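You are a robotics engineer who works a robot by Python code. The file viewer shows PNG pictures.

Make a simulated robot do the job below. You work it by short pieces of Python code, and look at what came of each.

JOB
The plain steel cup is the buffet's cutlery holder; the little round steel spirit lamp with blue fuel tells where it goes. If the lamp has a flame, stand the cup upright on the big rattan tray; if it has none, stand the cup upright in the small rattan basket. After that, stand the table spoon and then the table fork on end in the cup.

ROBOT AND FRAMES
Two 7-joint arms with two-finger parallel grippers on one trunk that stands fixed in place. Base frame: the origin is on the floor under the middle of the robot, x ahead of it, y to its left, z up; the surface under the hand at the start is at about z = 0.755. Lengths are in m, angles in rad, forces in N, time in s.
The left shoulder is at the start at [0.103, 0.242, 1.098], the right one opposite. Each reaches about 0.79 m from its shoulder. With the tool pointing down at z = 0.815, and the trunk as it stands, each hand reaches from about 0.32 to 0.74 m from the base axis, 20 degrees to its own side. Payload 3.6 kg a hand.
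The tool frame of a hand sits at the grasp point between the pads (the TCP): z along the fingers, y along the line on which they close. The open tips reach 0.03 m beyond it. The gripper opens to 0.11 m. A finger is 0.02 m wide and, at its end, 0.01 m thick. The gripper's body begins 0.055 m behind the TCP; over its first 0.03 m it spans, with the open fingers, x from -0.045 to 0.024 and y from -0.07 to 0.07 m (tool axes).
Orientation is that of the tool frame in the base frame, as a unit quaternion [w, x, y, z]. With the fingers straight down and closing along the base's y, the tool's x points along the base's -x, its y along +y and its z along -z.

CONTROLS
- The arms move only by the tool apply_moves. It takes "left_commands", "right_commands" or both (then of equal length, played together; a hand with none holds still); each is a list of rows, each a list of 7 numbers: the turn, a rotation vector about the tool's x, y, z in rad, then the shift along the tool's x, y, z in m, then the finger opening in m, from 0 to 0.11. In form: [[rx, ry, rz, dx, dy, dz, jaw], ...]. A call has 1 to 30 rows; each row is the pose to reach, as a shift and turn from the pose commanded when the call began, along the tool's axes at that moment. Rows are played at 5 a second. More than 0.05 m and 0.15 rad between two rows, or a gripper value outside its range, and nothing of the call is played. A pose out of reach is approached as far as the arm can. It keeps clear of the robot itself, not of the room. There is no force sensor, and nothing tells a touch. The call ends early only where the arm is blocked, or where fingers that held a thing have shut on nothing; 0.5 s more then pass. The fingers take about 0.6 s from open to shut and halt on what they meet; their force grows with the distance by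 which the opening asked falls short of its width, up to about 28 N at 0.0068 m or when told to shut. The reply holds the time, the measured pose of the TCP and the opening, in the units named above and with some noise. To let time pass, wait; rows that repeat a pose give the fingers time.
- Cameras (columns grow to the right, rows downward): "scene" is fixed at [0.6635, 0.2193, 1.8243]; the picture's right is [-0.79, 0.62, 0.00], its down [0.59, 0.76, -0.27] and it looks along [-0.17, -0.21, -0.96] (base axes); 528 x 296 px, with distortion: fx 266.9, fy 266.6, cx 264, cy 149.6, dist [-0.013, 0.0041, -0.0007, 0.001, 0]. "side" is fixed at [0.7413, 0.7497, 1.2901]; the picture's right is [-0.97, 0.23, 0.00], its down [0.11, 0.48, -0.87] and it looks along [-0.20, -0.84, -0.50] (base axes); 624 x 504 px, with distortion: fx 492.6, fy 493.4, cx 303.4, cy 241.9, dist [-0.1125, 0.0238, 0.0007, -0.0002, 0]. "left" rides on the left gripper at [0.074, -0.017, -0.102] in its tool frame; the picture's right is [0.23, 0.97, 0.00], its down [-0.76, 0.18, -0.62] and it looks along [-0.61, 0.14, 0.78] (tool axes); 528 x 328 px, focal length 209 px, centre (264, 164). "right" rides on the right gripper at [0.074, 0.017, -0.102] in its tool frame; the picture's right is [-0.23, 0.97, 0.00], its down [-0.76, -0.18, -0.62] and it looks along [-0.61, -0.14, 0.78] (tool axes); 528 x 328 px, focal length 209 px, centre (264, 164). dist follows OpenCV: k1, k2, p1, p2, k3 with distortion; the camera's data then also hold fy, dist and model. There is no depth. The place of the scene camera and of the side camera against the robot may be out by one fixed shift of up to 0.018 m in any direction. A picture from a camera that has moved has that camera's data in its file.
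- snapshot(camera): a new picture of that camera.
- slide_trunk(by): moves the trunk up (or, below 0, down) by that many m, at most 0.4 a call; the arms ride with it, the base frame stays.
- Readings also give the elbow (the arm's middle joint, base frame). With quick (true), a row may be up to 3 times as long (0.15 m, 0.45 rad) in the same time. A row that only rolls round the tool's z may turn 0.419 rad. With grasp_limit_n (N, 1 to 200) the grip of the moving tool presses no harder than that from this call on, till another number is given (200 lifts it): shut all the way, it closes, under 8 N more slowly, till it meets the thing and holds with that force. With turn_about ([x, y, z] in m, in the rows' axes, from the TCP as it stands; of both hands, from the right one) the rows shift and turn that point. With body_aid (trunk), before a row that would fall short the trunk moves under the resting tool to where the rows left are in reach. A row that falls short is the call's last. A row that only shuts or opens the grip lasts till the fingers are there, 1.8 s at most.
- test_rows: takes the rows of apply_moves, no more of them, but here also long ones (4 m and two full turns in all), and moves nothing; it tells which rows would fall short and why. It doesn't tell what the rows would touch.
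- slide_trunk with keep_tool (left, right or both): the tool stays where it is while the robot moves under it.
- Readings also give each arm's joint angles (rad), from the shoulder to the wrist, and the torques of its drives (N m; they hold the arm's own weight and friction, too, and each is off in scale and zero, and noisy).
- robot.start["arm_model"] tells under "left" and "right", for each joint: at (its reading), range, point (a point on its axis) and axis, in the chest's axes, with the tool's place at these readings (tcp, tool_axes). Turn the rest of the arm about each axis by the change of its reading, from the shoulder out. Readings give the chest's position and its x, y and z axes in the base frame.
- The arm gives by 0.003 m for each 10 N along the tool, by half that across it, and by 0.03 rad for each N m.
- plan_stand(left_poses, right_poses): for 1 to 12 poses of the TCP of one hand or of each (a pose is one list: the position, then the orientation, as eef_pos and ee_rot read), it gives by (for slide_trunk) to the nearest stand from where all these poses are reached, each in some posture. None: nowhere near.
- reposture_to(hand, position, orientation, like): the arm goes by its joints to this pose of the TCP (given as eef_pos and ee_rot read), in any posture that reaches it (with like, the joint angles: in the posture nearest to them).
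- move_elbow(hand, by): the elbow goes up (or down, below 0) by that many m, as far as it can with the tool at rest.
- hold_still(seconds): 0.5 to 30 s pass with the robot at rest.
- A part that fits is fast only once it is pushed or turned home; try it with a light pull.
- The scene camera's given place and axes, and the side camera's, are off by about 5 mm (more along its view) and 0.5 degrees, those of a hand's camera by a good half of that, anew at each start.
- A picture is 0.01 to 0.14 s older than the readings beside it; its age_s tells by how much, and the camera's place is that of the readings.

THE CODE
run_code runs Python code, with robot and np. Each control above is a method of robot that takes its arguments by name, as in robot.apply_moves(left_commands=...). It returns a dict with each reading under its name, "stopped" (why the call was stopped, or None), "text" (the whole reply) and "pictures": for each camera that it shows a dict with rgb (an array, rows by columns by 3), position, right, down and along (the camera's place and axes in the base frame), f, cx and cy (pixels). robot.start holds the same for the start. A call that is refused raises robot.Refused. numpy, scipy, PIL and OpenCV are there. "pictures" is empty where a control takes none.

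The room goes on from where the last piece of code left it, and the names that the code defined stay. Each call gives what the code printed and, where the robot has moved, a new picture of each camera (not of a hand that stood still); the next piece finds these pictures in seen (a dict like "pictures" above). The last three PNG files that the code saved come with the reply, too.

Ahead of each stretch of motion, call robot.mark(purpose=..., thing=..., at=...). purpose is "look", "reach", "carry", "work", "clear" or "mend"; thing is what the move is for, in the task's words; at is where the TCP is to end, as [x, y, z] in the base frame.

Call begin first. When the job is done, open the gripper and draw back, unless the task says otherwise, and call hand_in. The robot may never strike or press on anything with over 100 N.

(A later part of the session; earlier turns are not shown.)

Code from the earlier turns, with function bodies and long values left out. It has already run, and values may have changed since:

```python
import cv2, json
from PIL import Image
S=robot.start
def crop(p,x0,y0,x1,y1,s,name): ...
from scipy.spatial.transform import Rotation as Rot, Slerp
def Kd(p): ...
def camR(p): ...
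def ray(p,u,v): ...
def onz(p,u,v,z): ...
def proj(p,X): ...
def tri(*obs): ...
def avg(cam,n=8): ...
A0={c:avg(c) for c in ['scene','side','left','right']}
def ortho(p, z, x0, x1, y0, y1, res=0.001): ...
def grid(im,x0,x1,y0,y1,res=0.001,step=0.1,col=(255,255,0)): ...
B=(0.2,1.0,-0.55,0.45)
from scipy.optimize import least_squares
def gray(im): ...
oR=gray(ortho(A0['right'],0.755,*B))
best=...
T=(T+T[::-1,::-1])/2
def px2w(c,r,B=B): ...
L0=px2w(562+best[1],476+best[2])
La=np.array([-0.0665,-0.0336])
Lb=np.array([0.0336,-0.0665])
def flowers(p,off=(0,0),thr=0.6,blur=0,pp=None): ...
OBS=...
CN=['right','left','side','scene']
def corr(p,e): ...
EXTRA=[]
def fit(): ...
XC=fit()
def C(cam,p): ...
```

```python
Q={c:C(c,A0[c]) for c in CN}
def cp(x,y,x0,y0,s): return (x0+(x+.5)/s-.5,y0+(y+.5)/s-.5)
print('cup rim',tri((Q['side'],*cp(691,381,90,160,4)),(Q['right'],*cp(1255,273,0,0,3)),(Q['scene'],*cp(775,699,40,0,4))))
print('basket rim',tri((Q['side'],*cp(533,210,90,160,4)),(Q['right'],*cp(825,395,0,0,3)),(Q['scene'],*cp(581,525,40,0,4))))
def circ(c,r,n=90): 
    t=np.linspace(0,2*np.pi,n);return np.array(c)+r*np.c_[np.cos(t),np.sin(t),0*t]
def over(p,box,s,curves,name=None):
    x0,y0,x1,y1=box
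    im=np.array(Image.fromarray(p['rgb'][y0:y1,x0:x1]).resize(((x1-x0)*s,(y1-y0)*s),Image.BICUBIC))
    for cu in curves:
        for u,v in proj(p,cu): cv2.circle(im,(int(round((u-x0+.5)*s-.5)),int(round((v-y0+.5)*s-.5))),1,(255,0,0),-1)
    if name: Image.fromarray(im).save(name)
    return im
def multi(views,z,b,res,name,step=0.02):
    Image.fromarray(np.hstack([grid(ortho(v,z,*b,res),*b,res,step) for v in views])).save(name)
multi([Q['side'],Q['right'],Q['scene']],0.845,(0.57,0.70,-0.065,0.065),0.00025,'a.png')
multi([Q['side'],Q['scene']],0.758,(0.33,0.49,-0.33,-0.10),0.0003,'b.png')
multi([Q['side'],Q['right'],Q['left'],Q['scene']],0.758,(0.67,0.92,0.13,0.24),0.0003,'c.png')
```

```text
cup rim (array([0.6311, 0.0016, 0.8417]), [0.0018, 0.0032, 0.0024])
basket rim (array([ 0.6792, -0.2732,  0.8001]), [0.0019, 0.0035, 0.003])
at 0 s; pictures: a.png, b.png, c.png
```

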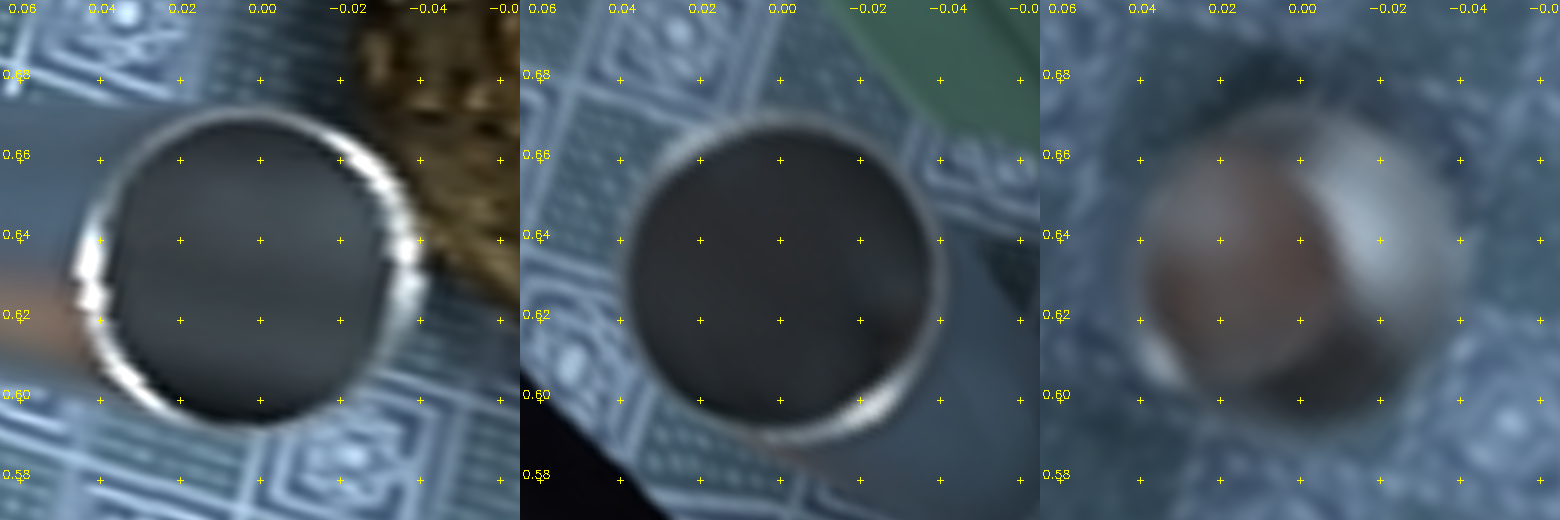

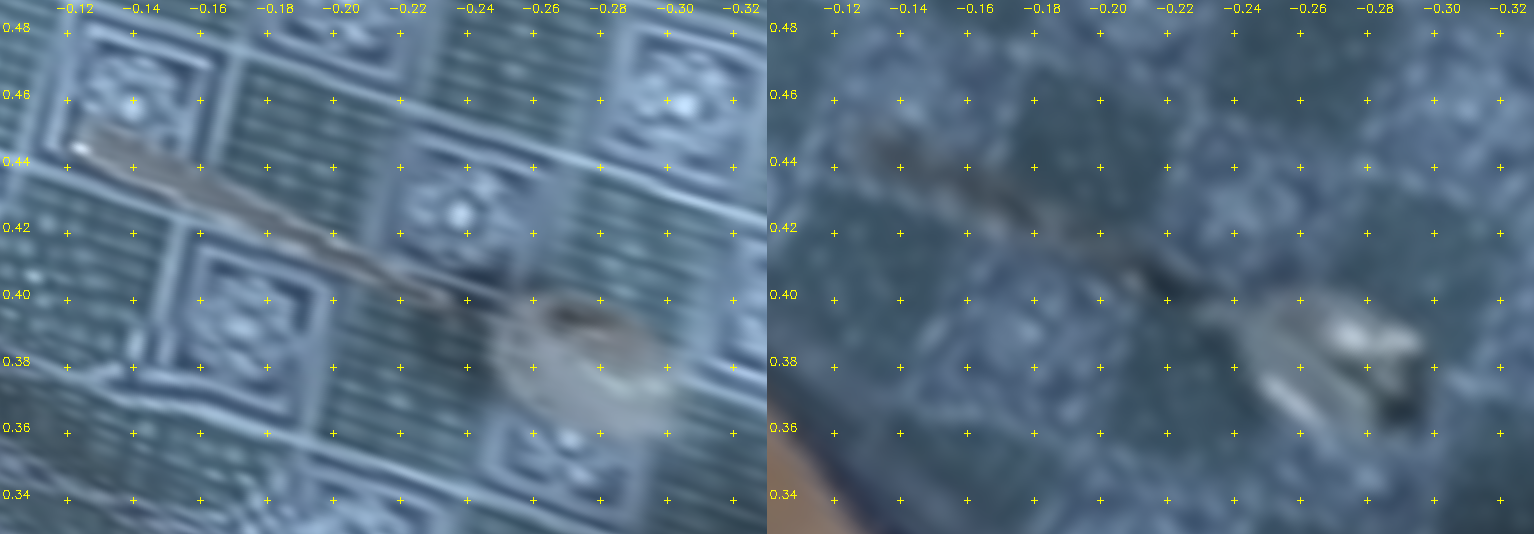

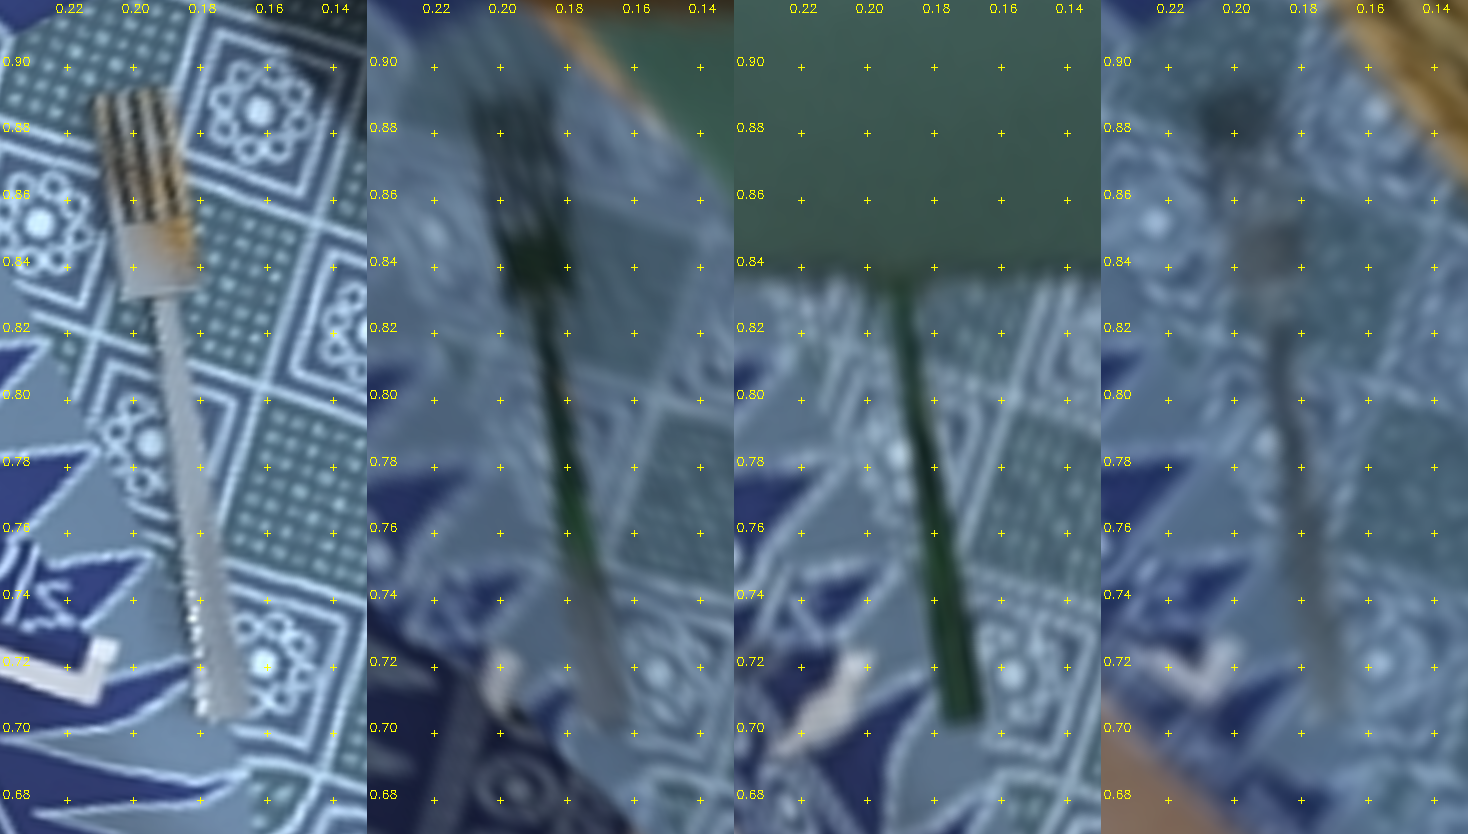

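```python
def hp(g,s=6): return g-cv2.GaussianBlur(g,(0,0),s)
def ncc(a,b): a=a-a.mean();b=b-b.mean();return float((a*b).sum()/np.sqrt((a*a).sum()*(b*b).sum()))
b=(0.65,0.73,-0.29,-0.245)
for z in np.arange(0.752,0.775,0.001):
    g={c:hp(cv2.GaussianBlur(gray(ortho(Q[c],z,*b)),(0,0),0.8)) for c in CN}
    print(round(z,3),[round(ncc(g[a],g[c]),2) for a,c in [('right','side'),('right','left'),('side','scene'),('right','scene')]])
multi([Q['side'],Q['right'],Q['scene']],0.803,(0.52,0.84,-0.43,-0.11),0.0006,'a.png',0.05)
cu=[circ([0.6315,0.001,0.844],0.0405,50),circ([0.6315,0.001,0.754],0.034,50)]
Image.fromarray(np.hstack([over(Q['side'],(225,235,305,315),8,cu),over(Q['right'],(370,50,450,130),8,cu)])).save('b.png')
multi([Q['side'],Q['right'],Q['scene']],0.761,(0.52,0.84,-0.43,-0.11),0.0006,'c.png',0.05)
```

```text
0.752 [-0.35, -0.44, -0.42, 0.71]
0.753 [-0.3, -0.34, -0.39, 0.73]
0.754 [-0.21, -0.2, -0.31, 0.76]
0.755 [-0.08, -0.01, -0.18, 0.78]
0.756 [0.09, 0.18, 0.01, 0.81]
0.757 [0.3, 0.38, 0.24, 0.83]
0.758 [0.53, 0.54, 0.47, 0.86]
0.759 [0.76, 0.66, 0.67, 0.87]
0.76 [0.92, 0.7, 0.81, 0.88]
0.761 [0.94, 0.67, 0.85, 0.89]
0.762 [0.81, 0.56, 0.8, 0.88]
0.763 [0.58, 0.4, 0.65, 0.87]
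0.764 [0.33, 0.23, 0.44, 0.85]
0.765 [0.1, 0.06, 0.2, 0.83]
0.766 [-0.08, -0.07, -0.04, 0.81]
0.767 [-0.24, -0.16, -0.24, 0.79]
0.768 [-0.35, -0.22, -0.39, 0.76]
0.769 [-0.42, -0.24, -0.47, 0.74]
0.77 [-0.44, -0.23, -0.48, 0.71]
0.771 [-0.43, -0.21, -0.44, 0.69]
0.772 [-0.39, -0.19, -0.36, 0.67]
0.773 [-0.32, -0.16, -0.24, 0.64]
0.774 [-0.24, -0.12, -0.11, 0.62]
0.775 [-0.16, -0.09, 0.02, 0.6]
at 0 s; pictures: a.png, b.png, c.png
```

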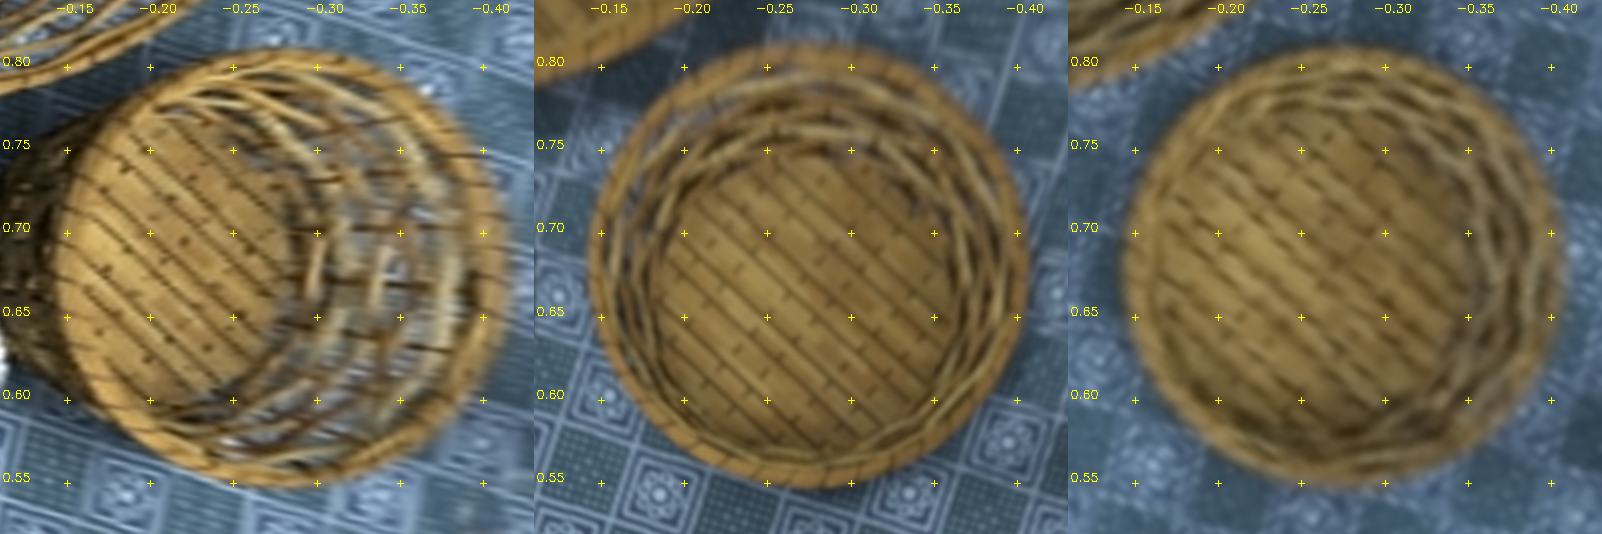

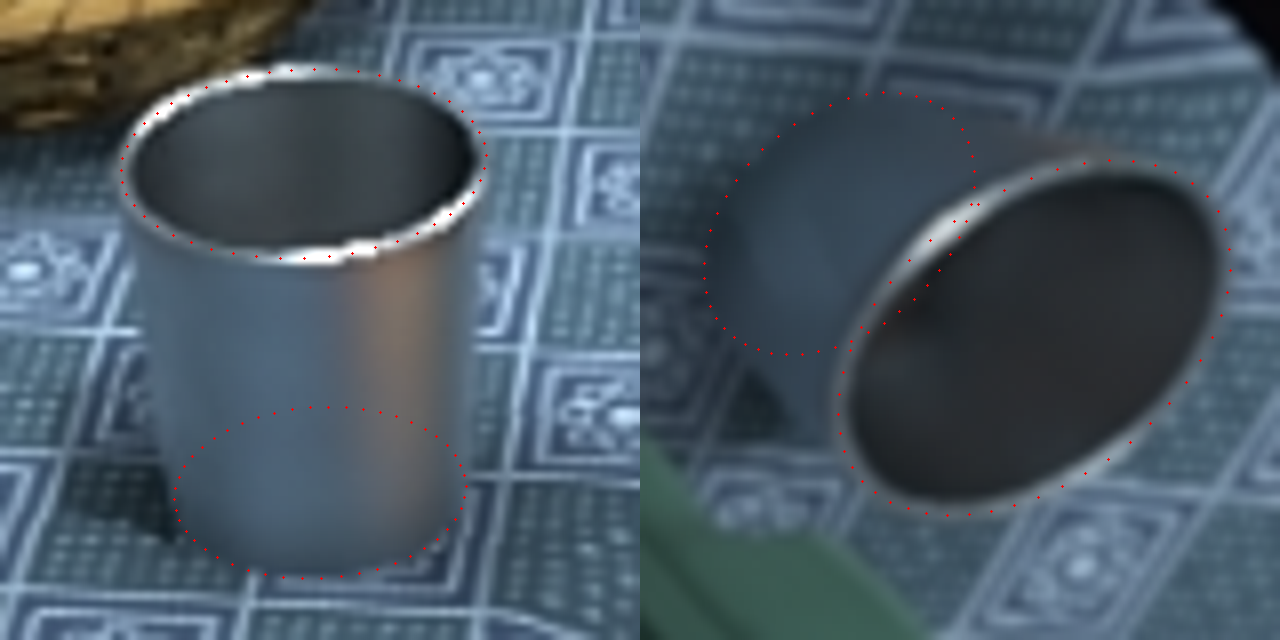

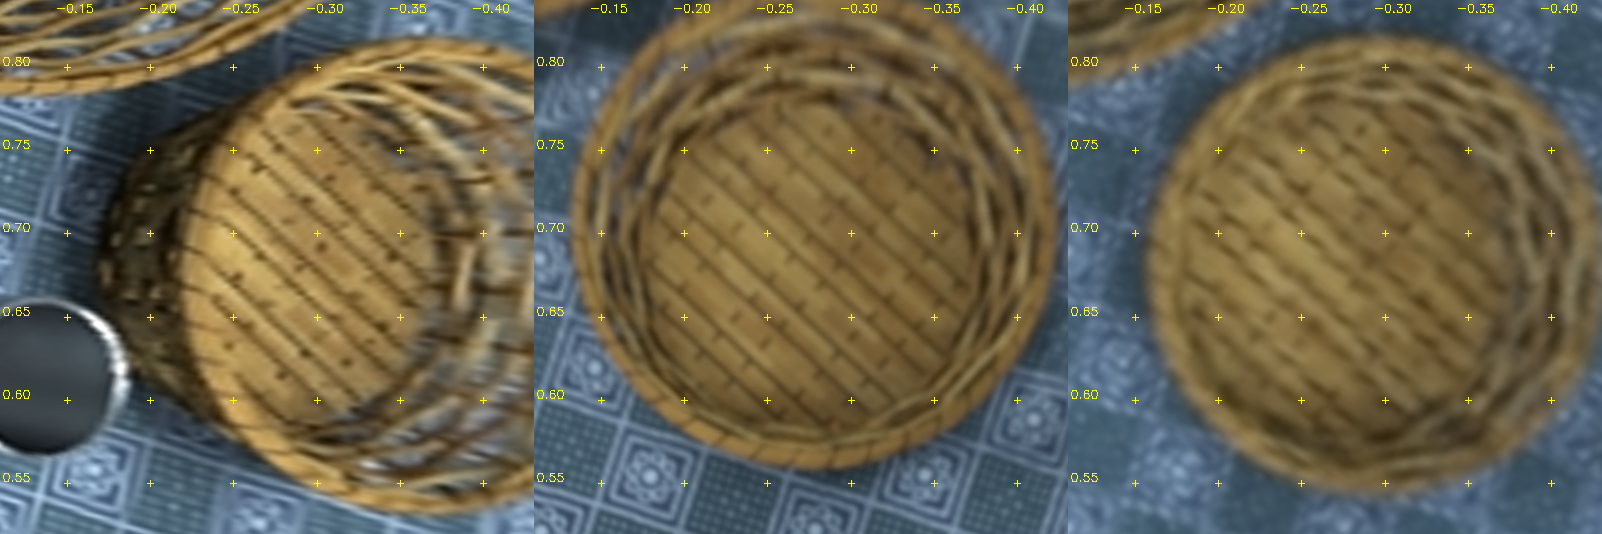

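```python
r=robot.hold_still(seconds=0.5); ST=r
A1={c:avg(c,8) for c in ['scene','side']}
ims=[]
for c,(x0,y0) in [('side',(355,150)),('scene',(230,40))]:
    a=A0[c]['rgb'][y0:y0+50,x0:x0+50].astype(float);b=A1[c]['rgb'][y0:y0+50,x0:x0+50].astype(float)
    print(c,np.abs(a-b).max())
    ims.append(np.hstack([a,b,np.clip(128+10*(a-b),0,255)]))
Image.fromarray(np.vstack(ims).astype(np.uint8)).resize((1500,1000),Image.LANCZOS).save('a.png')
print(r['text'])
```

```text
side 27.0
scene 2.0
time_s: 0.5
left_eef_pos: [0.4888, 0.184, 1.0564]
left_ee_rot: [0.0, -0.001, 1.0, 0.0]
left_finger_gap: 0.1101
left_joint angles: [2.194, 0.721, -1.597, 1.815, 2.649, -2.135, 1.854]
left_joint torques: [15.25, -2.84, 7.47, -2.52, 0.03, -0.14, 0.25]
left_elbow: [0.3378, 0.4248, 1.1937]
right_eef_pos: [0.5097, -0.2572, 1.1203]
right_ee_rot: [0.0, -0.001, 1.0, -0.001]
right_finger_gap: 0.11
right_joint angles: [2.402, 0.796, -1.733, 1.614, 2.833, -2.29, 1.672]
right_joint torques: [15.01, -2.82, 6.1, -3.12, 0.14, -0.01, -0.15]
right_elbow: [0.3025, -0.447, 1.2305]
trunk travel left (down, up): [-0.216, 0.547]
chest position: [0.0861, -0.0006, 1.1031]
chest axes: [[0.9723, 0.0, -0.2336], [0.0, 1.0, 0.0], [0.2336, 0.0, 0.9723]]
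at 1 s; pictures: scene, side, a.png
```

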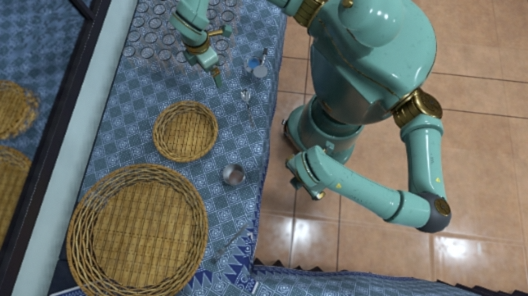

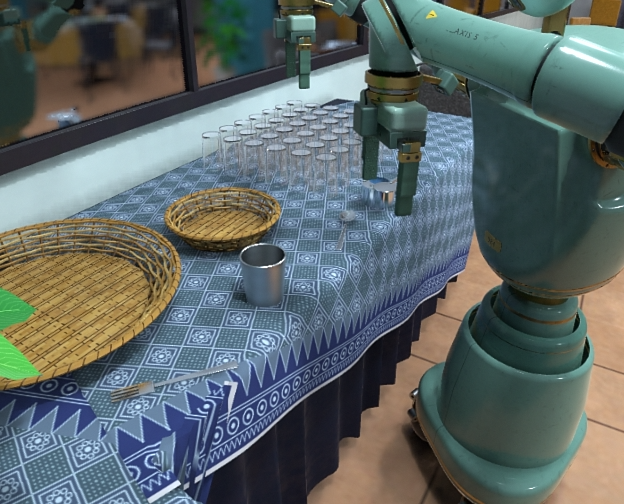

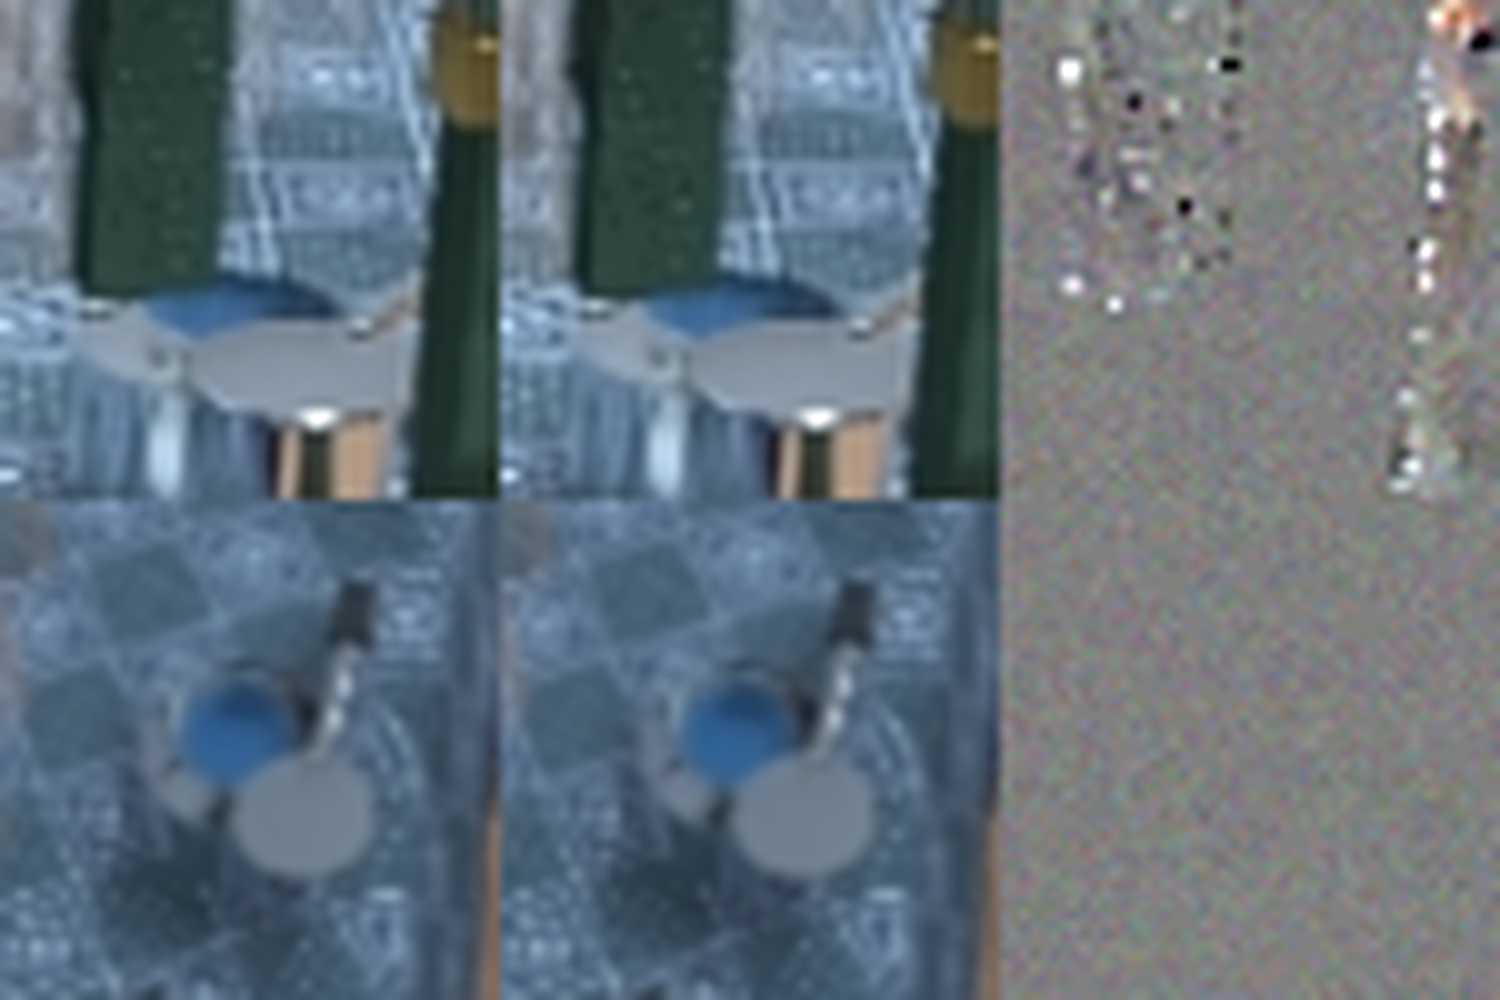

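```python
AM=S['arm_model']
def q2R(q): return Rot.from_quat([q[1],q[2],q[3],q[0]])
def R2q(R): q=R.as_quat();return [float(q[3]),float(q[0]),float(q[1]),float(q[2])]
def fk(h,q,st=None):
    st=st or ST;m=AM[h];R=np.array(st['chest axes']).T.copy();t=np.array(st['chest position'],float);pts=[];axs=[]
    for i in range(7):
        a=np.array(m['axis'][i]);p=np.array(m['point'][i]);pts.append(R@p+t);axs.append(R@a)
        Ri=Rot.from_rotvec(a/np.linalg.norm(a)*(q[i]-m['at'][i])).as_matrix()
        t=t+R@(p-Ri@p);R=R@Ri
    return R@np.array(m['tcp'])+t,Rot.from_matrix(R@np.array(m['tool_axes']).T),np.array(pts),np.array(axs)
for h in('left','right'):
    p,R,pts,_=fk(h,ST[h+'_joint angles']);print(p,np.round(R2q(R),3),pts[3],pts[5])
def ik(h,p,R,q0,it=60):
    lo,hi=np.array(AM[h]['range']).T;q=np.array(q0,float)
    for k in range(it):
        p1,R1,pts,ax=fk(h,q);e=np.r_[p-p1,0.3*(R*R1.inv()).as_rotvec()]
        if np.linalg.norm(e)<2e-4 and k>3: break
        J=np.vstack([np.cross(ax,p1-pts).T,0.3*ax.T]);Ji=J.T@np.linalg.inv(J@J.T+1e-4*np.eye(6))
        g=np.clip(lo+0.35-q,0,None)-np.clip(q-hi+0.35,0,None)
        dq=Ji@e+(np.eye(7)-Ji@J)@g*(0.3 if k<4 else 0)
        dq*=min(1,0.15/np.abs(dq).max()) if np.abs(dq).max()>0 else 1
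        q=np.clip(q+dq,lo+0.02,hi-0.02)
    return q,np.linalg.norm(e)
Z=np.array([0,0,1.])
def hd(a): a=np.radians(a);return np.array([np.cos(a),np.sin(a),0])
def ori(yaw,tilt,flip=False):
    # fingers lean by tilt from straight down towards heading yaw; closing axis level
    t=np.radians(tilt);z=np.sin(t)*hd(yaw)-np.cos(t)*Z;y=hd(yaw+90)*(-1 if flip else 1)
    return Rot.from_matrix(np.c_[np.cross(y,z),y,z])
from scipy.interpolate import PchipInterpolator
def path(start,ways,v=0.035,w=0.12,blend=0.25,ease=True):
    # ways: (p,R,jaw[,speed factor]); piecewise path with rounded corners, sampled at row rate
    W=[start]+list(ways);ts=[0]
    for a,b in zip(W,W[1:]):
        f=b[3] if len(b)>3 else 1
        ts.append(ts[-1]+max(np.linalg.norm(np.array(b[0])-a[0])/v,(b[1]*a[1].inv()).magnitude()/w,0.3)/f)
    ts=np.array(ts);sl=Slerp(ts,Rot.concatenate([x[1] for x in W]));Pp=np.array([x[0] for x in W],float);Jw=[x[2] for x in W]
    hw=1.0;n=int(np.ceil(ts[-1]+2*hw));out=[]
    for t in np.linspace(-hw,ts[-1]+hw,n+1)[1:]:
        tt=np.clip(t+np.linspace(-hw,hw,15),0,ts[-1])
        out.append((np.array([np.interp(tt,ts,Pp[:,k]).mean() for k in range(3)]),sl(tt).mean(),float(np.interp(tt,ts,Jw).mean())))
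    return out
CMD={h:(np.array(ST[h+'_eef_pos']),q2R(ST[h+'_ee_rot']),0.11) for h in('left','right')}
def rows(h,poses):
    p0,R0,_=CMD[h][:3]
    return [[*map(float,(R0.inv()*x[1]).as_rotvec()),*map(float,R0.inv().apply(np.array(x[0])-p0)),float(np.clip(x[2],0,0.11))] for x in poses]
def sim(h,poses,q=None,every=4):
    q=np.array(ST[h+'_joint angles'] if q is None else q)
    for i,x in enumerate(poses):
        q1,e=ik(h,x[0],x[1],q);dq=np.abs(q1-q).max();q=q1
        if i%every==every-1 or i==len(poses)-1 or e>0.002:
            pts=fk(h,q)[2];print(i,x[0].round(3),q.round(2),'e%.4f dq%.2f'%(e,dq),'el',pts[3].round(2),'wr',pts[5].round(2))
    return q
def test(h,poses):
    if len(poses)>30: poses=[poses[int(i)] for i in np.linspace(0,len(poses)-1,30)]
    print(robot.test_rows(**{h+'_commands':rows(h,poses)})['text'])
def go(left=None,right=None,**kw):
    global ST
    D={h:list(p) for h,p in(('left',left),('right',right)) if p}
    n=max(map(len,D.values()))
    for h in D: D[h]+= [D[h][-1]]*(n-len(D[h]))
    for i in range(0,n,30):
        ST=robot.apply_moves(**{h+'_commands':rows(h,D[h][i:i+30]) for h in D},**kw)
        bad=False
        for h in D:
            CMD[h]=D[h][i:i+30][-1][:3]
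            e=np.array(ST[h+'_eef_pos'])-CMD[h][0];er=(q2R(ST[h+'_ee_rot'])*CMD[h][1].inv()).as_rotvec()
            print(h,ST['time_s'],ST[h+'_eef_pos'],'err',e,er,'gap',ST[h+'_finger_gap'],'\n q',ST[h+'_joint angles'],'\n tau',ST[h+'_joint torques'],'elbow',ST[h+'_elbow'],'chest',ST['chest position'])
            bad|=np.linalg.norm(e)>0.008
        if ST['stopped'] or bad: print('STOP',ST['text']);return False
    return True
CUP0=np.array([0.6315,0.001,0]);CUP1=np.array([0.665,-0.26,0])
Rg=ori(15,25);Rp=ori(0,25)
g=CUP0+Z*0.828
p1=path(CMD['right'],[(g-0.10*Rg.apply(Z),Rg,0.11),(g,Rg,0.11,0.6)])
p2=path(p1[-1],[(g+Z*0.085,Rg,0.07),(CUP1+Z*0.92,Rp,0.07),(CUP1+Z*0.835,Rp,0.07,0.5)])
q=sim('right',p1+p2);test('right',p1+p2)
```

```text
[0.4889 0.1829 1.0569] [-0. -0.  1.  0.] [0.3398 0.4252 1.194 ] [0.489  0.1828 1.2469]
[ 0.51   -0.2575  1.1213] [ 0.001  0.     1.    -0.   ] [ 0.3051 -0.445   1.2289] [ 0.5096 -0.2575  1.3113]
3 [ 0.534 -0.183  1.06 ] [ 2.21  0.69 -1.63  1.73  2.47 -2.    1.62] e0.0000 dq0.12 el [ 0.34 -0.42  1.2 ] wr [ 0.51 -0.19  1.25]
7 [ 0.567 -0.083  0.979] [ 1.97  0.48 -1.59  1.72  1.99 -1.74  1.61] e0.0000 dq0.12 el [ 0.39 -0.36  1.15] wr [ 0.51 -0.1   1.16]
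11 [ 0.599 -0.008  0.899] [ 1.77  0.27 -1.61  1.55  1.61 -1.55  1.54] e0.0000 dq0.06 el [ 0.41 -0.3   1.09] wr [ 0.52 -0.03  1.07]
15 [0.629 0.    0.833] [ 1.64  0.18 -1.63  1.33  1.47 -1.4   1.4 ] e0.0000 dq0.05 el [ 0.41 -0.27  1.05] wr [ 0.55 -0.02  1.  ]
19 [ 0.632 -0.002  0.894] [ 1.74  0.2  -1.59  1.37  1.6  -1.51  1.41] e0.0000 dq0.07 el [ 0.42 -0.28  1.08] wr [ 0.55 -0.02  1.07]
23 [ 0.647 -0.12   0.916] [ 1.78  0.49 -1.57  1.52  1.65 -1.54  1.39] e0.0000 dq0.08 el [ 0.39 -0.36  1.09] wr [ 0.57 -0.13  1.09]
27 [ 0.664 -0.249  0.916] [ 1.76  0.73 -1.54  1.5   1.66 -1.5   1.24] e0.0000 dq0.04 el [ 0.36 -0.43  1.09] wr [ 0.58 -0.25  1.09]
31 [ 0.665 -0.26   0.852] [ 1.64  0.73 -1.56  1.46  1.53 -1.36  1.2 ] e0.0000 dq0.04 el [ 0.35 -0.43  1.06] wr [ 0.58 -0.26  1.02]
33 [ 0.665 -0.26   0.835] [ 1.61  0.73 -1.56  1.45  1.49 -1.32  1.19] e0.0000 dq0.01 el [ 0.35 -0.43  1.05] wr [ 0.58 -0.26  1.01]
every row is in reach
at 1 s; pictures: scene, side
```

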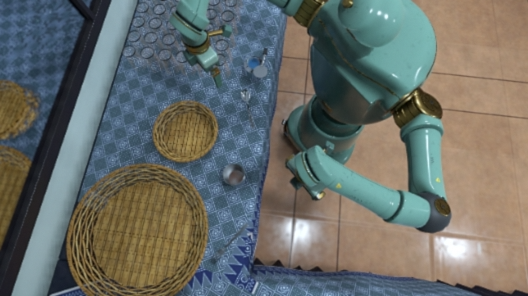

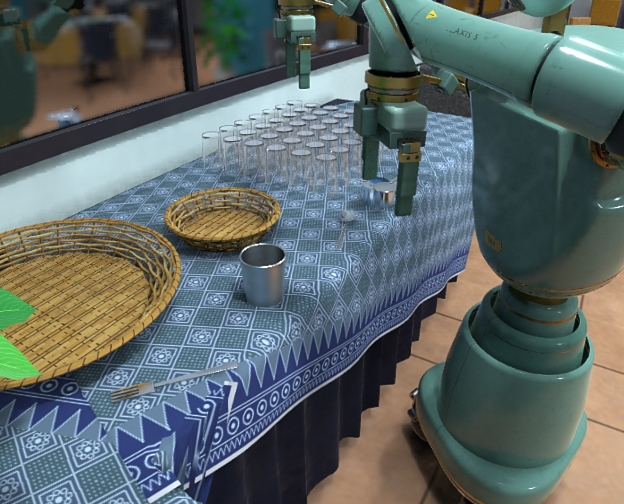

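```python
def tcp_for(grip,R,depth=0.027): return np.array(grip)-depth*R.apply(Z)
Rs=ori(66.3,-25);gs=tcp_for([0.428,-0.17,0.757],Rs)
Rs2=ori(30,45)
ps=path(p2[-1],[(p2[-1][0]-0.09*Rp.apply(Z),Rp,.11),(gs+Z*0.08,Rs,.04),(gs,Rs,.04),(gs+Z*0.08,Rs,.04),(tcp_for(CUP1+Z*1.0-0.05*hd(210),Rs2),Rs2,0),(tcp_for(CUP1+Z*0.895-0.035*hd(210),Rs2),Rs2,0)])
sim('right',ps,q)
for flip,mid in((False,1),(False,-1),(True,1)):
    print('flip',flip,mid)
    Rf=ori(7.8,30,flip);gf=tcp_for([0.75,0.1785,0.757],Rf)
    Rf2=ori(130,-65,flip)
    Rm=ori(70 if mid>0 else -110,-15,flip)
    w=[(np.array([0.6,0.18,0.96]),ori(-85,0),.04)] if flip else []
    pf=path(CMD['left'],w+[(gf+Z*0.07,Rf,.04),(gf,Rf,.04),(gf+Z*0.08,Rf,.04),(np.array([0.62,0.0,1.0]),Rm,0),(tcp_for(CUP1+Z*1.02,Rf2),Rf2,0),(tcp_for(CUP1+Z*0.90,Rf2),Rf2,0)])
    sim('left',pf,every=5);test('left',pf)
```

```text
3 [ 0.621 -0.256  0.911] [ 1.76  0.84 -1.56  1.69  1.68 -1.55  1.31] e0.0000 dq0.07 el [ 0.34 -0.45  1.09] wr [ 0.55 -0.26  1.09]
7 [ 0.557 -0.224  0.897] [ 1.82  0.78 -1.63  1.79  1.95 -1.78  1.16] e0.0000 dq0.06 el [ 0.35 -0.44  1.1 ] wr [ 0.53 -0.21  1.08]
11 [ 0.492 -0.19   0.878] [ 1.85  0.65 -1.74  1.85  2.2  -2.    1.07] e0.0000 dq0.06 el [ 0.37 -0.41  1.11] wr [ 0.5  -0.15  1.06]
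15 [ 0.435 -0.161  0.847] [ 1.83  0.47 -1.85  1.88  2.35 -2.13  1.  ] e0.0000 dq0.04 el [ 0.4  -0.36  1.1 ] wr [ 0.47 -0.09  1.02]
19 [ 0.435 -0.16   0.847] [ 1.82  0.47 -1.85  1.88  2.34 -2.13  1.  ] e0.0000 dq0.08 el [ 0.4  -0.36  1.1 ] wr [ 0.47 -0.09  1.02]
23 [ 0.514 -0.186  0.911] [ 1.83  0.7  -1.59  1.85  2.17 -1.99  0.85] e0.0000 dq0.07 el [ 0.36 -0.42  1.1 ] wr [ 0.51 -0.17  1.1 ]
27 [ 0.604 -0.216  0.966] [ 1.73  0.82 -1.33  1.7   1.91 -1.68  0.64] e0.0000 dq0.09 el [ 0.34 -0.45  1.09] wr [ 0.54 -0.25  1.14]
31 [ 0.685 -0.244  1.005] [ 1.62  0.83 -1.15  1.53  1.69 -1.28  0.48] e0.0000 dq0.10 el [ 0.33 -0.46  1.07] wr [ 0.57 -0.31  1.14]
35 [ 0.679 -0.252  0.914] [ 1.42  0.88 -1.17  1.57  1.51 -1.04  0.41] e0.0000 dq0.02 el [ 0.31 -0.46  1.03] wr [ 0.56 -0.32  1.05]
flip False 1
4 [0.593 0.181 0.97 ] [ 1.89  0.63 -1.51  1.63  2.06 -1.92  1.66] e0.0000 dq0.14 el [0.37 0.4  1.12] wr [0.55 0.18 1.15]
9 [0.722 0.177 0.859] [ 1.61  0.4  -1.46  1.13  1.42 -1.44  1.35] e0.0000 dq0.13 el [0.4  0.33 1.04] wr [0.63 0.17 1.03]
14 [0.733 0.171 0.858] [ 1.61  0.34 -1.45  1.04  1.4  -1.42  1.36] e0.0000 dq0.09 el [0.4  0.32 1.04] wr [0.64 0.16 1.02]
19 [0.683 0.095 0.925] [ 1.75  0.18 -1.39  0.95  1.87 -1.86  1.98] e0.0000 dq0.13 el [0.42 0.27 1.09] wr [0.65 0.09 1.11]
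24 [0.631 0.017 0.987] [ 1.86  0.05 -1.37  0.83  2.33 -2.04  2.6 ] e0.0000 dq0.12 el [0.42 0.23 1.12] wr [0.64 0.05 1.17]
29 [ 0.63  -0.083  1.011] [ 1.88  0.04 -1.43  0.96  2.23 -1.46  2.86] e0.0000 dq0.16 el [0.42 0.23 1.13] wr [0.61 0.02 1.17]
34 [ 0.643 -0.189  1.025] [ 2.21 -0.16 -2.16  1.06  2.49 -0.36  2.98] e0.0000 dq0.22 el [0.39 0.17 1.2 ] wr [ 0.56 -0.06  1.13]
37 [ 0.649 -0.24   1.011] [ 2.28 -0.38 -2.5   0.99  2.84  0.05  2.98] e0.0431 dq0.10 el [0.37 0.11 1.21] wr [ 0.56 -0.08  1.1 ]
38 [ 0.649 -0.241  0.979] [ 2.21 -0.38 -2.54  0.98  2.84  0.12  2.93] e0.0571 dq0.07 el [0.37 0.11 1.19] wr [ 0.56 -0.08  1.07]
39 [ 0.649 -0.241  0.945] [ 2.12 -0.38 -2.55  0.95  2.84  0.17  2.85] e0.0595 dq0.09 el [0.38 0.11 1.16] wr [ 0.56 -0.07  1.03]
40 [ 0.649 -0.241  0.92 ] [ 2.05 -0.38 -2.55  0.92  2.84  0.19  2.79] e0.0602 dq0.07 el [0.39 0.11 1.14] wr [ 0.56 -0.07  1.01]
41 [ 0.649 -0.241  0.911] [ 2.02 -0.38 -2.55  0.9   2.84  0.2   2.76] e0.0606 dq0.03 el [0.39 0.11 1.14] wr [ 0.56 -0.07  1.  ]
left hand would fall short: row 28, 29, 30 (row 28: joint 2, 7 at its end (1 is at the shoulder); short by 0.025 m and 0.035 rad; another posture of the arm reaches the last pose; with body_aid the robot looks for a place from which the rows are in reach)
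flip False -1
4 [0.594 0.181 0.969] [ 1.88  0.63 -1.51  1.62  2.06 -1.91  1.66] e0.0000 dq0.15 el [0.37 0.4  1.12] wr [0.55 0.18 1.15]
9 [0.724 0.177 0.857] [ 1.61  0.39 -1.46  1.12  1.41 -1.43  1.34] e0.0000 dq0.13 el [0.4  0.33 1.04] wr [0.63 0.17 1.02]
14 [0.734 0.172 0.859] [ 1.61  0.36 -1.45  1.06  1.39 -1.4   1.27] e0.0000 dq0.06 el [0.4  0.32 1.04] wr [0.64 0.16 1.02]
19 [0.703 0.125 0.901] [ 1.7   0.3  -1.44  1.09  1.65 -1.63  0.82] e0.0000 dq0.09 el [0.41 0.31 1.07] wr [0.63 0.12 1.08]
24 [0.671 0.077 0.939] [ 1.78  0.16 -1.42  1.02  1.89 -1.91  0.41] e0.0000 dq0.08 el [0.42 0.26 1.1 ] wr [0.63 0.07 1.12]
29 [0.638 0.028 0.978] [ 1.86 -0.04 -1.41  0.85  2.1  -2.22  0.05] e0.0000 dq0.07 el [0.41 0.2  1.12] wr [ 0.62 -0.    1.16]
34 [ 0.623 -0.027  1.004] [ 1.9  -0.18 -1.39  0.85  2.   -2.27 -0.34] e0.0000 dq0.10 el [0.41 0.16 1.13] wr [ 0.58 -0.07  1.18]
39 [ 0.631 -0.092  1.012] [ 1.86 -0.17 -1.4   1.09  1.56 -1.92 -0.81] e0.0000 dq0.10 el [0.41 0.16 1.12] wr [ 0.52 -0.1   1.17]
44 [ 0.639 -0.157  1.02 ] [ 1.82 -0.15 -1.45  1.19  1.2  -1.45 -1.34] e0.0000 dq0.11 el [0.41 0.17 1.11] wr [ 0.5  -0.11  1.14]
49 [ 0.647 -0.222  1.029] [ 1.8  -0.18 -1.5   1.08  1.06 -0.85 -2.03] e0.0000 dq0.17 el [0.41 0.16 1.1 ] wr [ 0.52 -0.11  1.12]
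54 [ 0.649 -0.241  0.92 ] [ 1.6  -0.24 -1.6   0.9   0.88 -0.49 -2.3 ] e0.0000 dq0.06 el [0.39 0.14 1.04] wr [ 0.54 -0.11  1.  ]
55 [ 0.649 -0.241  0.911] [ 1.58 -0.24 -1.6   0.88  0.86 -0.47 -2.3 ] e0.0000 dq0.02 el [0.39 0.14 1.03] wr [ 0.54 -0.11  0.99]
left hand would fall short: row 25 (row 25: the arm would meet the other arm; short by 0.025 m and 5.69 rad; another posture of the arm reaches the last pose; with body_aid the robot looks for a place from which the rows are in reach)
flip True 1
4 [0.524 0.183 1.026] [ 2.01  0.68 -1.48  1.7   2.54 -2.2   1.36] e0.0000 dq0.12 el [0.36 0.41 1.16] wr [0.52 0.18 1.22]
9 [0.569 0.181 0.987] [ 1.79  0.58 -1.3   1.53  2.4  -2.32  0.73] e0.0000 dq0.13 el [0.38 0.39 1.1 ] wr [0.57 0.18 1.18]
14 [0.615 0.18  0.948] [ 1.6   0.44 -1.09  1.33  2.16 -2.44  0.07] e0.0000 dq0.13 el [0.4  0.35 1.05] wr [0.61 0.17 1.14]
19 [0.666 0.178 0.907] [ 1.44  0.3  -0.91  1.22  1.59 -2.3  -0.75] e0.0000 dq0.18 el [0.4  0.31 1.01] wr [0.62 0.15 1.09]
24 [0.717 0.177 0.866] [ 1.39  0.29 -0.96  1.11  1.19 -1.79 -1.61] e0.0000 dq0.16 el [0.39 0.31 0.99] wr [0.64 0.16 1.04]
29 [0.737 0.177 0.818] [ 1.35  0.27 -1.02  0.99  1.06 -1.49 -1.95] e0.0000 dq0.06 el [0.39 0.3  0.98] wr [0.64 0.16 0.98]
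34 [0.697 0.116 0.908] [ 1.49  0.13 -0.89  0.99  1.43 -2.07 -1.32] e0.0000 dq0.16 el [0.41 0.26 1.02] wr [0.65 0.11 1.09]
39 [0.644 0.037 0.971] [ 1.63 -0.03 -0.82  0.84  1.92 -2.42 -0.52] e0.0000 dq0.16 el [0.41 0.21 1.06] wr [0.64 0.06 1.16]
44 [ 0.627 -0.058  1.008] [ 1.62 -0.09 -0.77  0.91  1.88 -2.08 -0.15] e0.0000 dq0.13 el [0.41 0.19 1.06] wr [0.62 0.03 1.18]
49 [ 0.64  -0.165  1.022] [ 1.52 -0.17 -0.85  1.06  1.41 -1.39  0.1 ] e0.0000 dq0.14 el [0.4  0.17 1.03] wr [ 0.58 -0.04  1.14]
54 [ 0.649 -0.241  0.98 ] [ 1.47 -0.27 -1.12  0.96  0.88 -0.8   0.55] e0.0000 dq0.09 el [0.39 0.13 1.01] wr [ 0.54 -0.11  1.06]
57 [ 0.649 -0.241  0.911] [ 1.4  -0.27 -1.25  0.88  0.8  -0.61  0.55] e0.0000 dq0.03 el [0.38 0.13 0.99] wr [ 0.54 -0.11  0.99]
every row is in reach
at 1 s; pictures: scene, side
```

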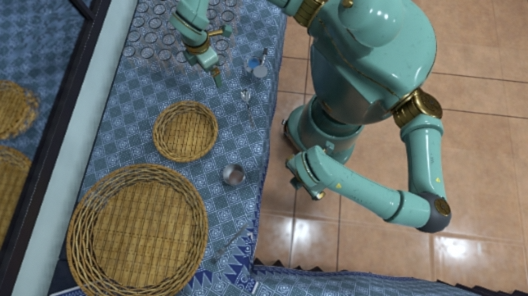

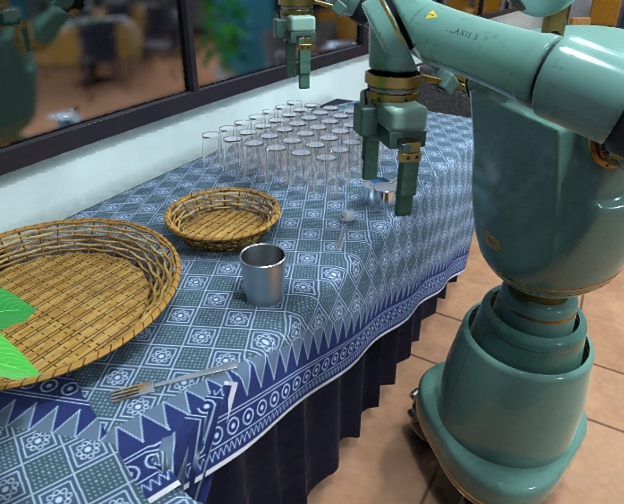

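```python
robot.mark(purpose='reach',thing='plain steel cup',at=g.tolist())
go(right=p1)
```

```text
right 4.5 [0.6302, 0.0024, 0.828] err [-0.0013  0.0014  0.    ] [-0.0024  0.0009 -0.0014] gap 0.11 
 q [1.607, 0.176, -1.599, 1.314, 1.443, -1.422, 1.384] 
 tau [17.68, 0.26, 6.17, -0.07, -0.34, 0.18, 0.0] elbow [0.4092, -0.2685, 1.035] chest [0.0851, -0.0001, 1.1036]
at 4 s; pictures: scene, right, side
```

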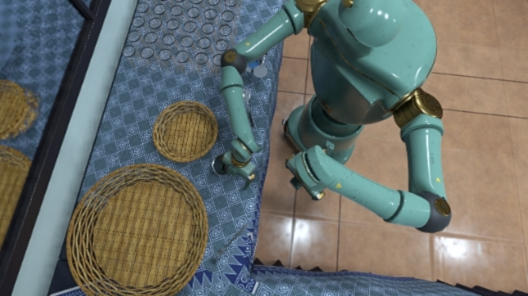

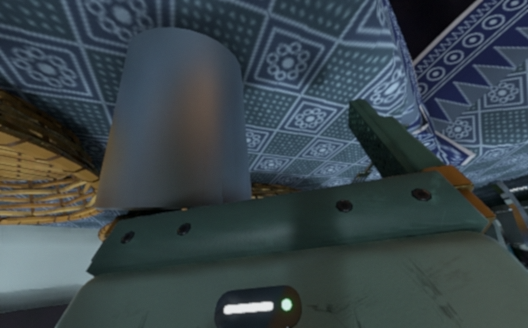

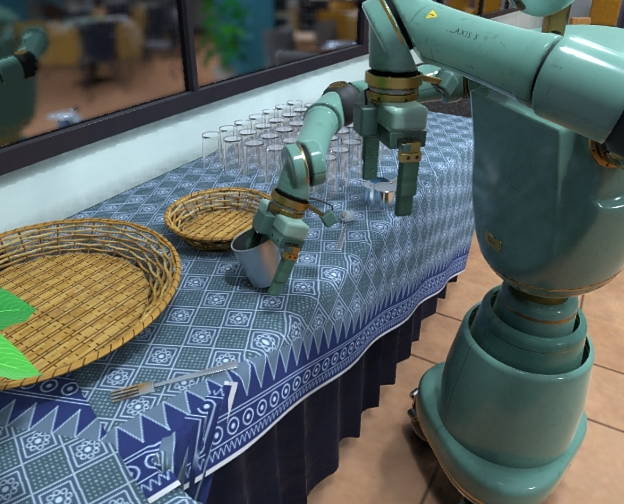

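```python
A2={c:avg(c,4) for c in CN};Q2={c:C(c,A2[c]) for c in CN}
for x in p1: print(x[0],(x[0]+x[1].apply([0,0.055,0.03])),(x[0]+x[1].apply([0,-0.055,0.03])))
def fing(h,st=None):
    st=st or ST;p=np.array(st[h+'_eef_pos']);R=q2R(st[h+'_ee_rot']);gp=st[h+'_finger_gap']/2
    return [p+R.apply([[x,s*gp,z] for x in(-.01,.01) for z in np.arange(-0.03,0.031,0.005)]) for s in(-1,1)]
over(Q2['side'],(210,190,330,320),8,cu+fing('right'),'a.png')
Image.fromarray(np.hstack([over(Q2['scene'],(195,130,275,200),10,cu+fing('right')),over(Q2['left'],(60,40,200,180),5,cu+fing('right'))])).save('b.png')
over(Q2['right'],(0,0,528,260),3,cu+fing('right'),'c.png');
```

```text
[ 0.5118 -0.2508  1.1151] [ 0.5117 -0.1958  1.085 ] [ 0.5126 -0.3058  1.0851]
[ 0.5175 -0.2333  1.1008] [ 0.5173 -0.1782  1.071 ] [ 0.5202 -0.2882  1.0707]
[ 0.5257 -0.2085  1.0806] [ 0.5253 -0.1532  1.0511] [ 0.5311 -0.2631  1.0503]
[ 0.5338 -0.1835  1.0602] [ 0.5333 -0.128   1.031 ] [ 0.542  -0.2377  1.0299]
[ 0.542  -0.1585  1.0398] [ 0.5414 -0.1029  1.0109] [ 0.5529 -0.2123  1.0096]
[ 0.5502 -0.1335  1.0194] [ 0.5494 -0.0777  0.9908] [ 0.5638 -0.1868  0.9894]
[ 0.5584 -0.1085  0.999 ] [ 0.5574 -0.0526  0.9707] [ 0.5747 -0.1612  0.9693]
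[ 0.5666 -0.0835  0.9786] [ 0.5653 -0.0274  0.9506] [ 0.5855 -0.1356  0.9494]
[ 0.5748 -0.0585  0.9582] [ 0.5733 -0.0023  0.9305] [ 0.5963 -0.1099  0.9296]
[ 0.583  -0.0336  0.9378] [0.5812 0.0227 0.9104] [ 0.6071 -0.0843  0.9099]
[ 0.5911 -0.0156  0.9181] [0.5892 0.0408 0.8909] [ 0.617  -0.0656  0.8907]
[ 0.5993 -0.0076  0.8995] [0.5973 0.0488 0.8723] [ 0.6258 -0.0575  0.8723]
[ 0.6075 -0.0054  0.8814] [0.6055 0.051  0.8542] [ 0.6339 -0.0553  0.8542]
[ 0.6156 -0.0033  0.8633] [0.6136 0.0532 0.8361] [ 0.6421 -0.0531  0.8361]
[ 0.6237 -0.0011  0.8453] [0.6217 0.0553 0.8181] [ 0.6502 -0.0509  0.8181]
[0.6294 0.0004 0.8326] [0.6274 0.0568 0.8055] [ 0.6559 -0.0494  0.8055]
[0.6315 0.001  0.828 ] [0.6295 0.0574 0.8008] [ 0.658  -0.0488  0.8008]
at 4 s; pictures: a.png, b.png, c.png
```

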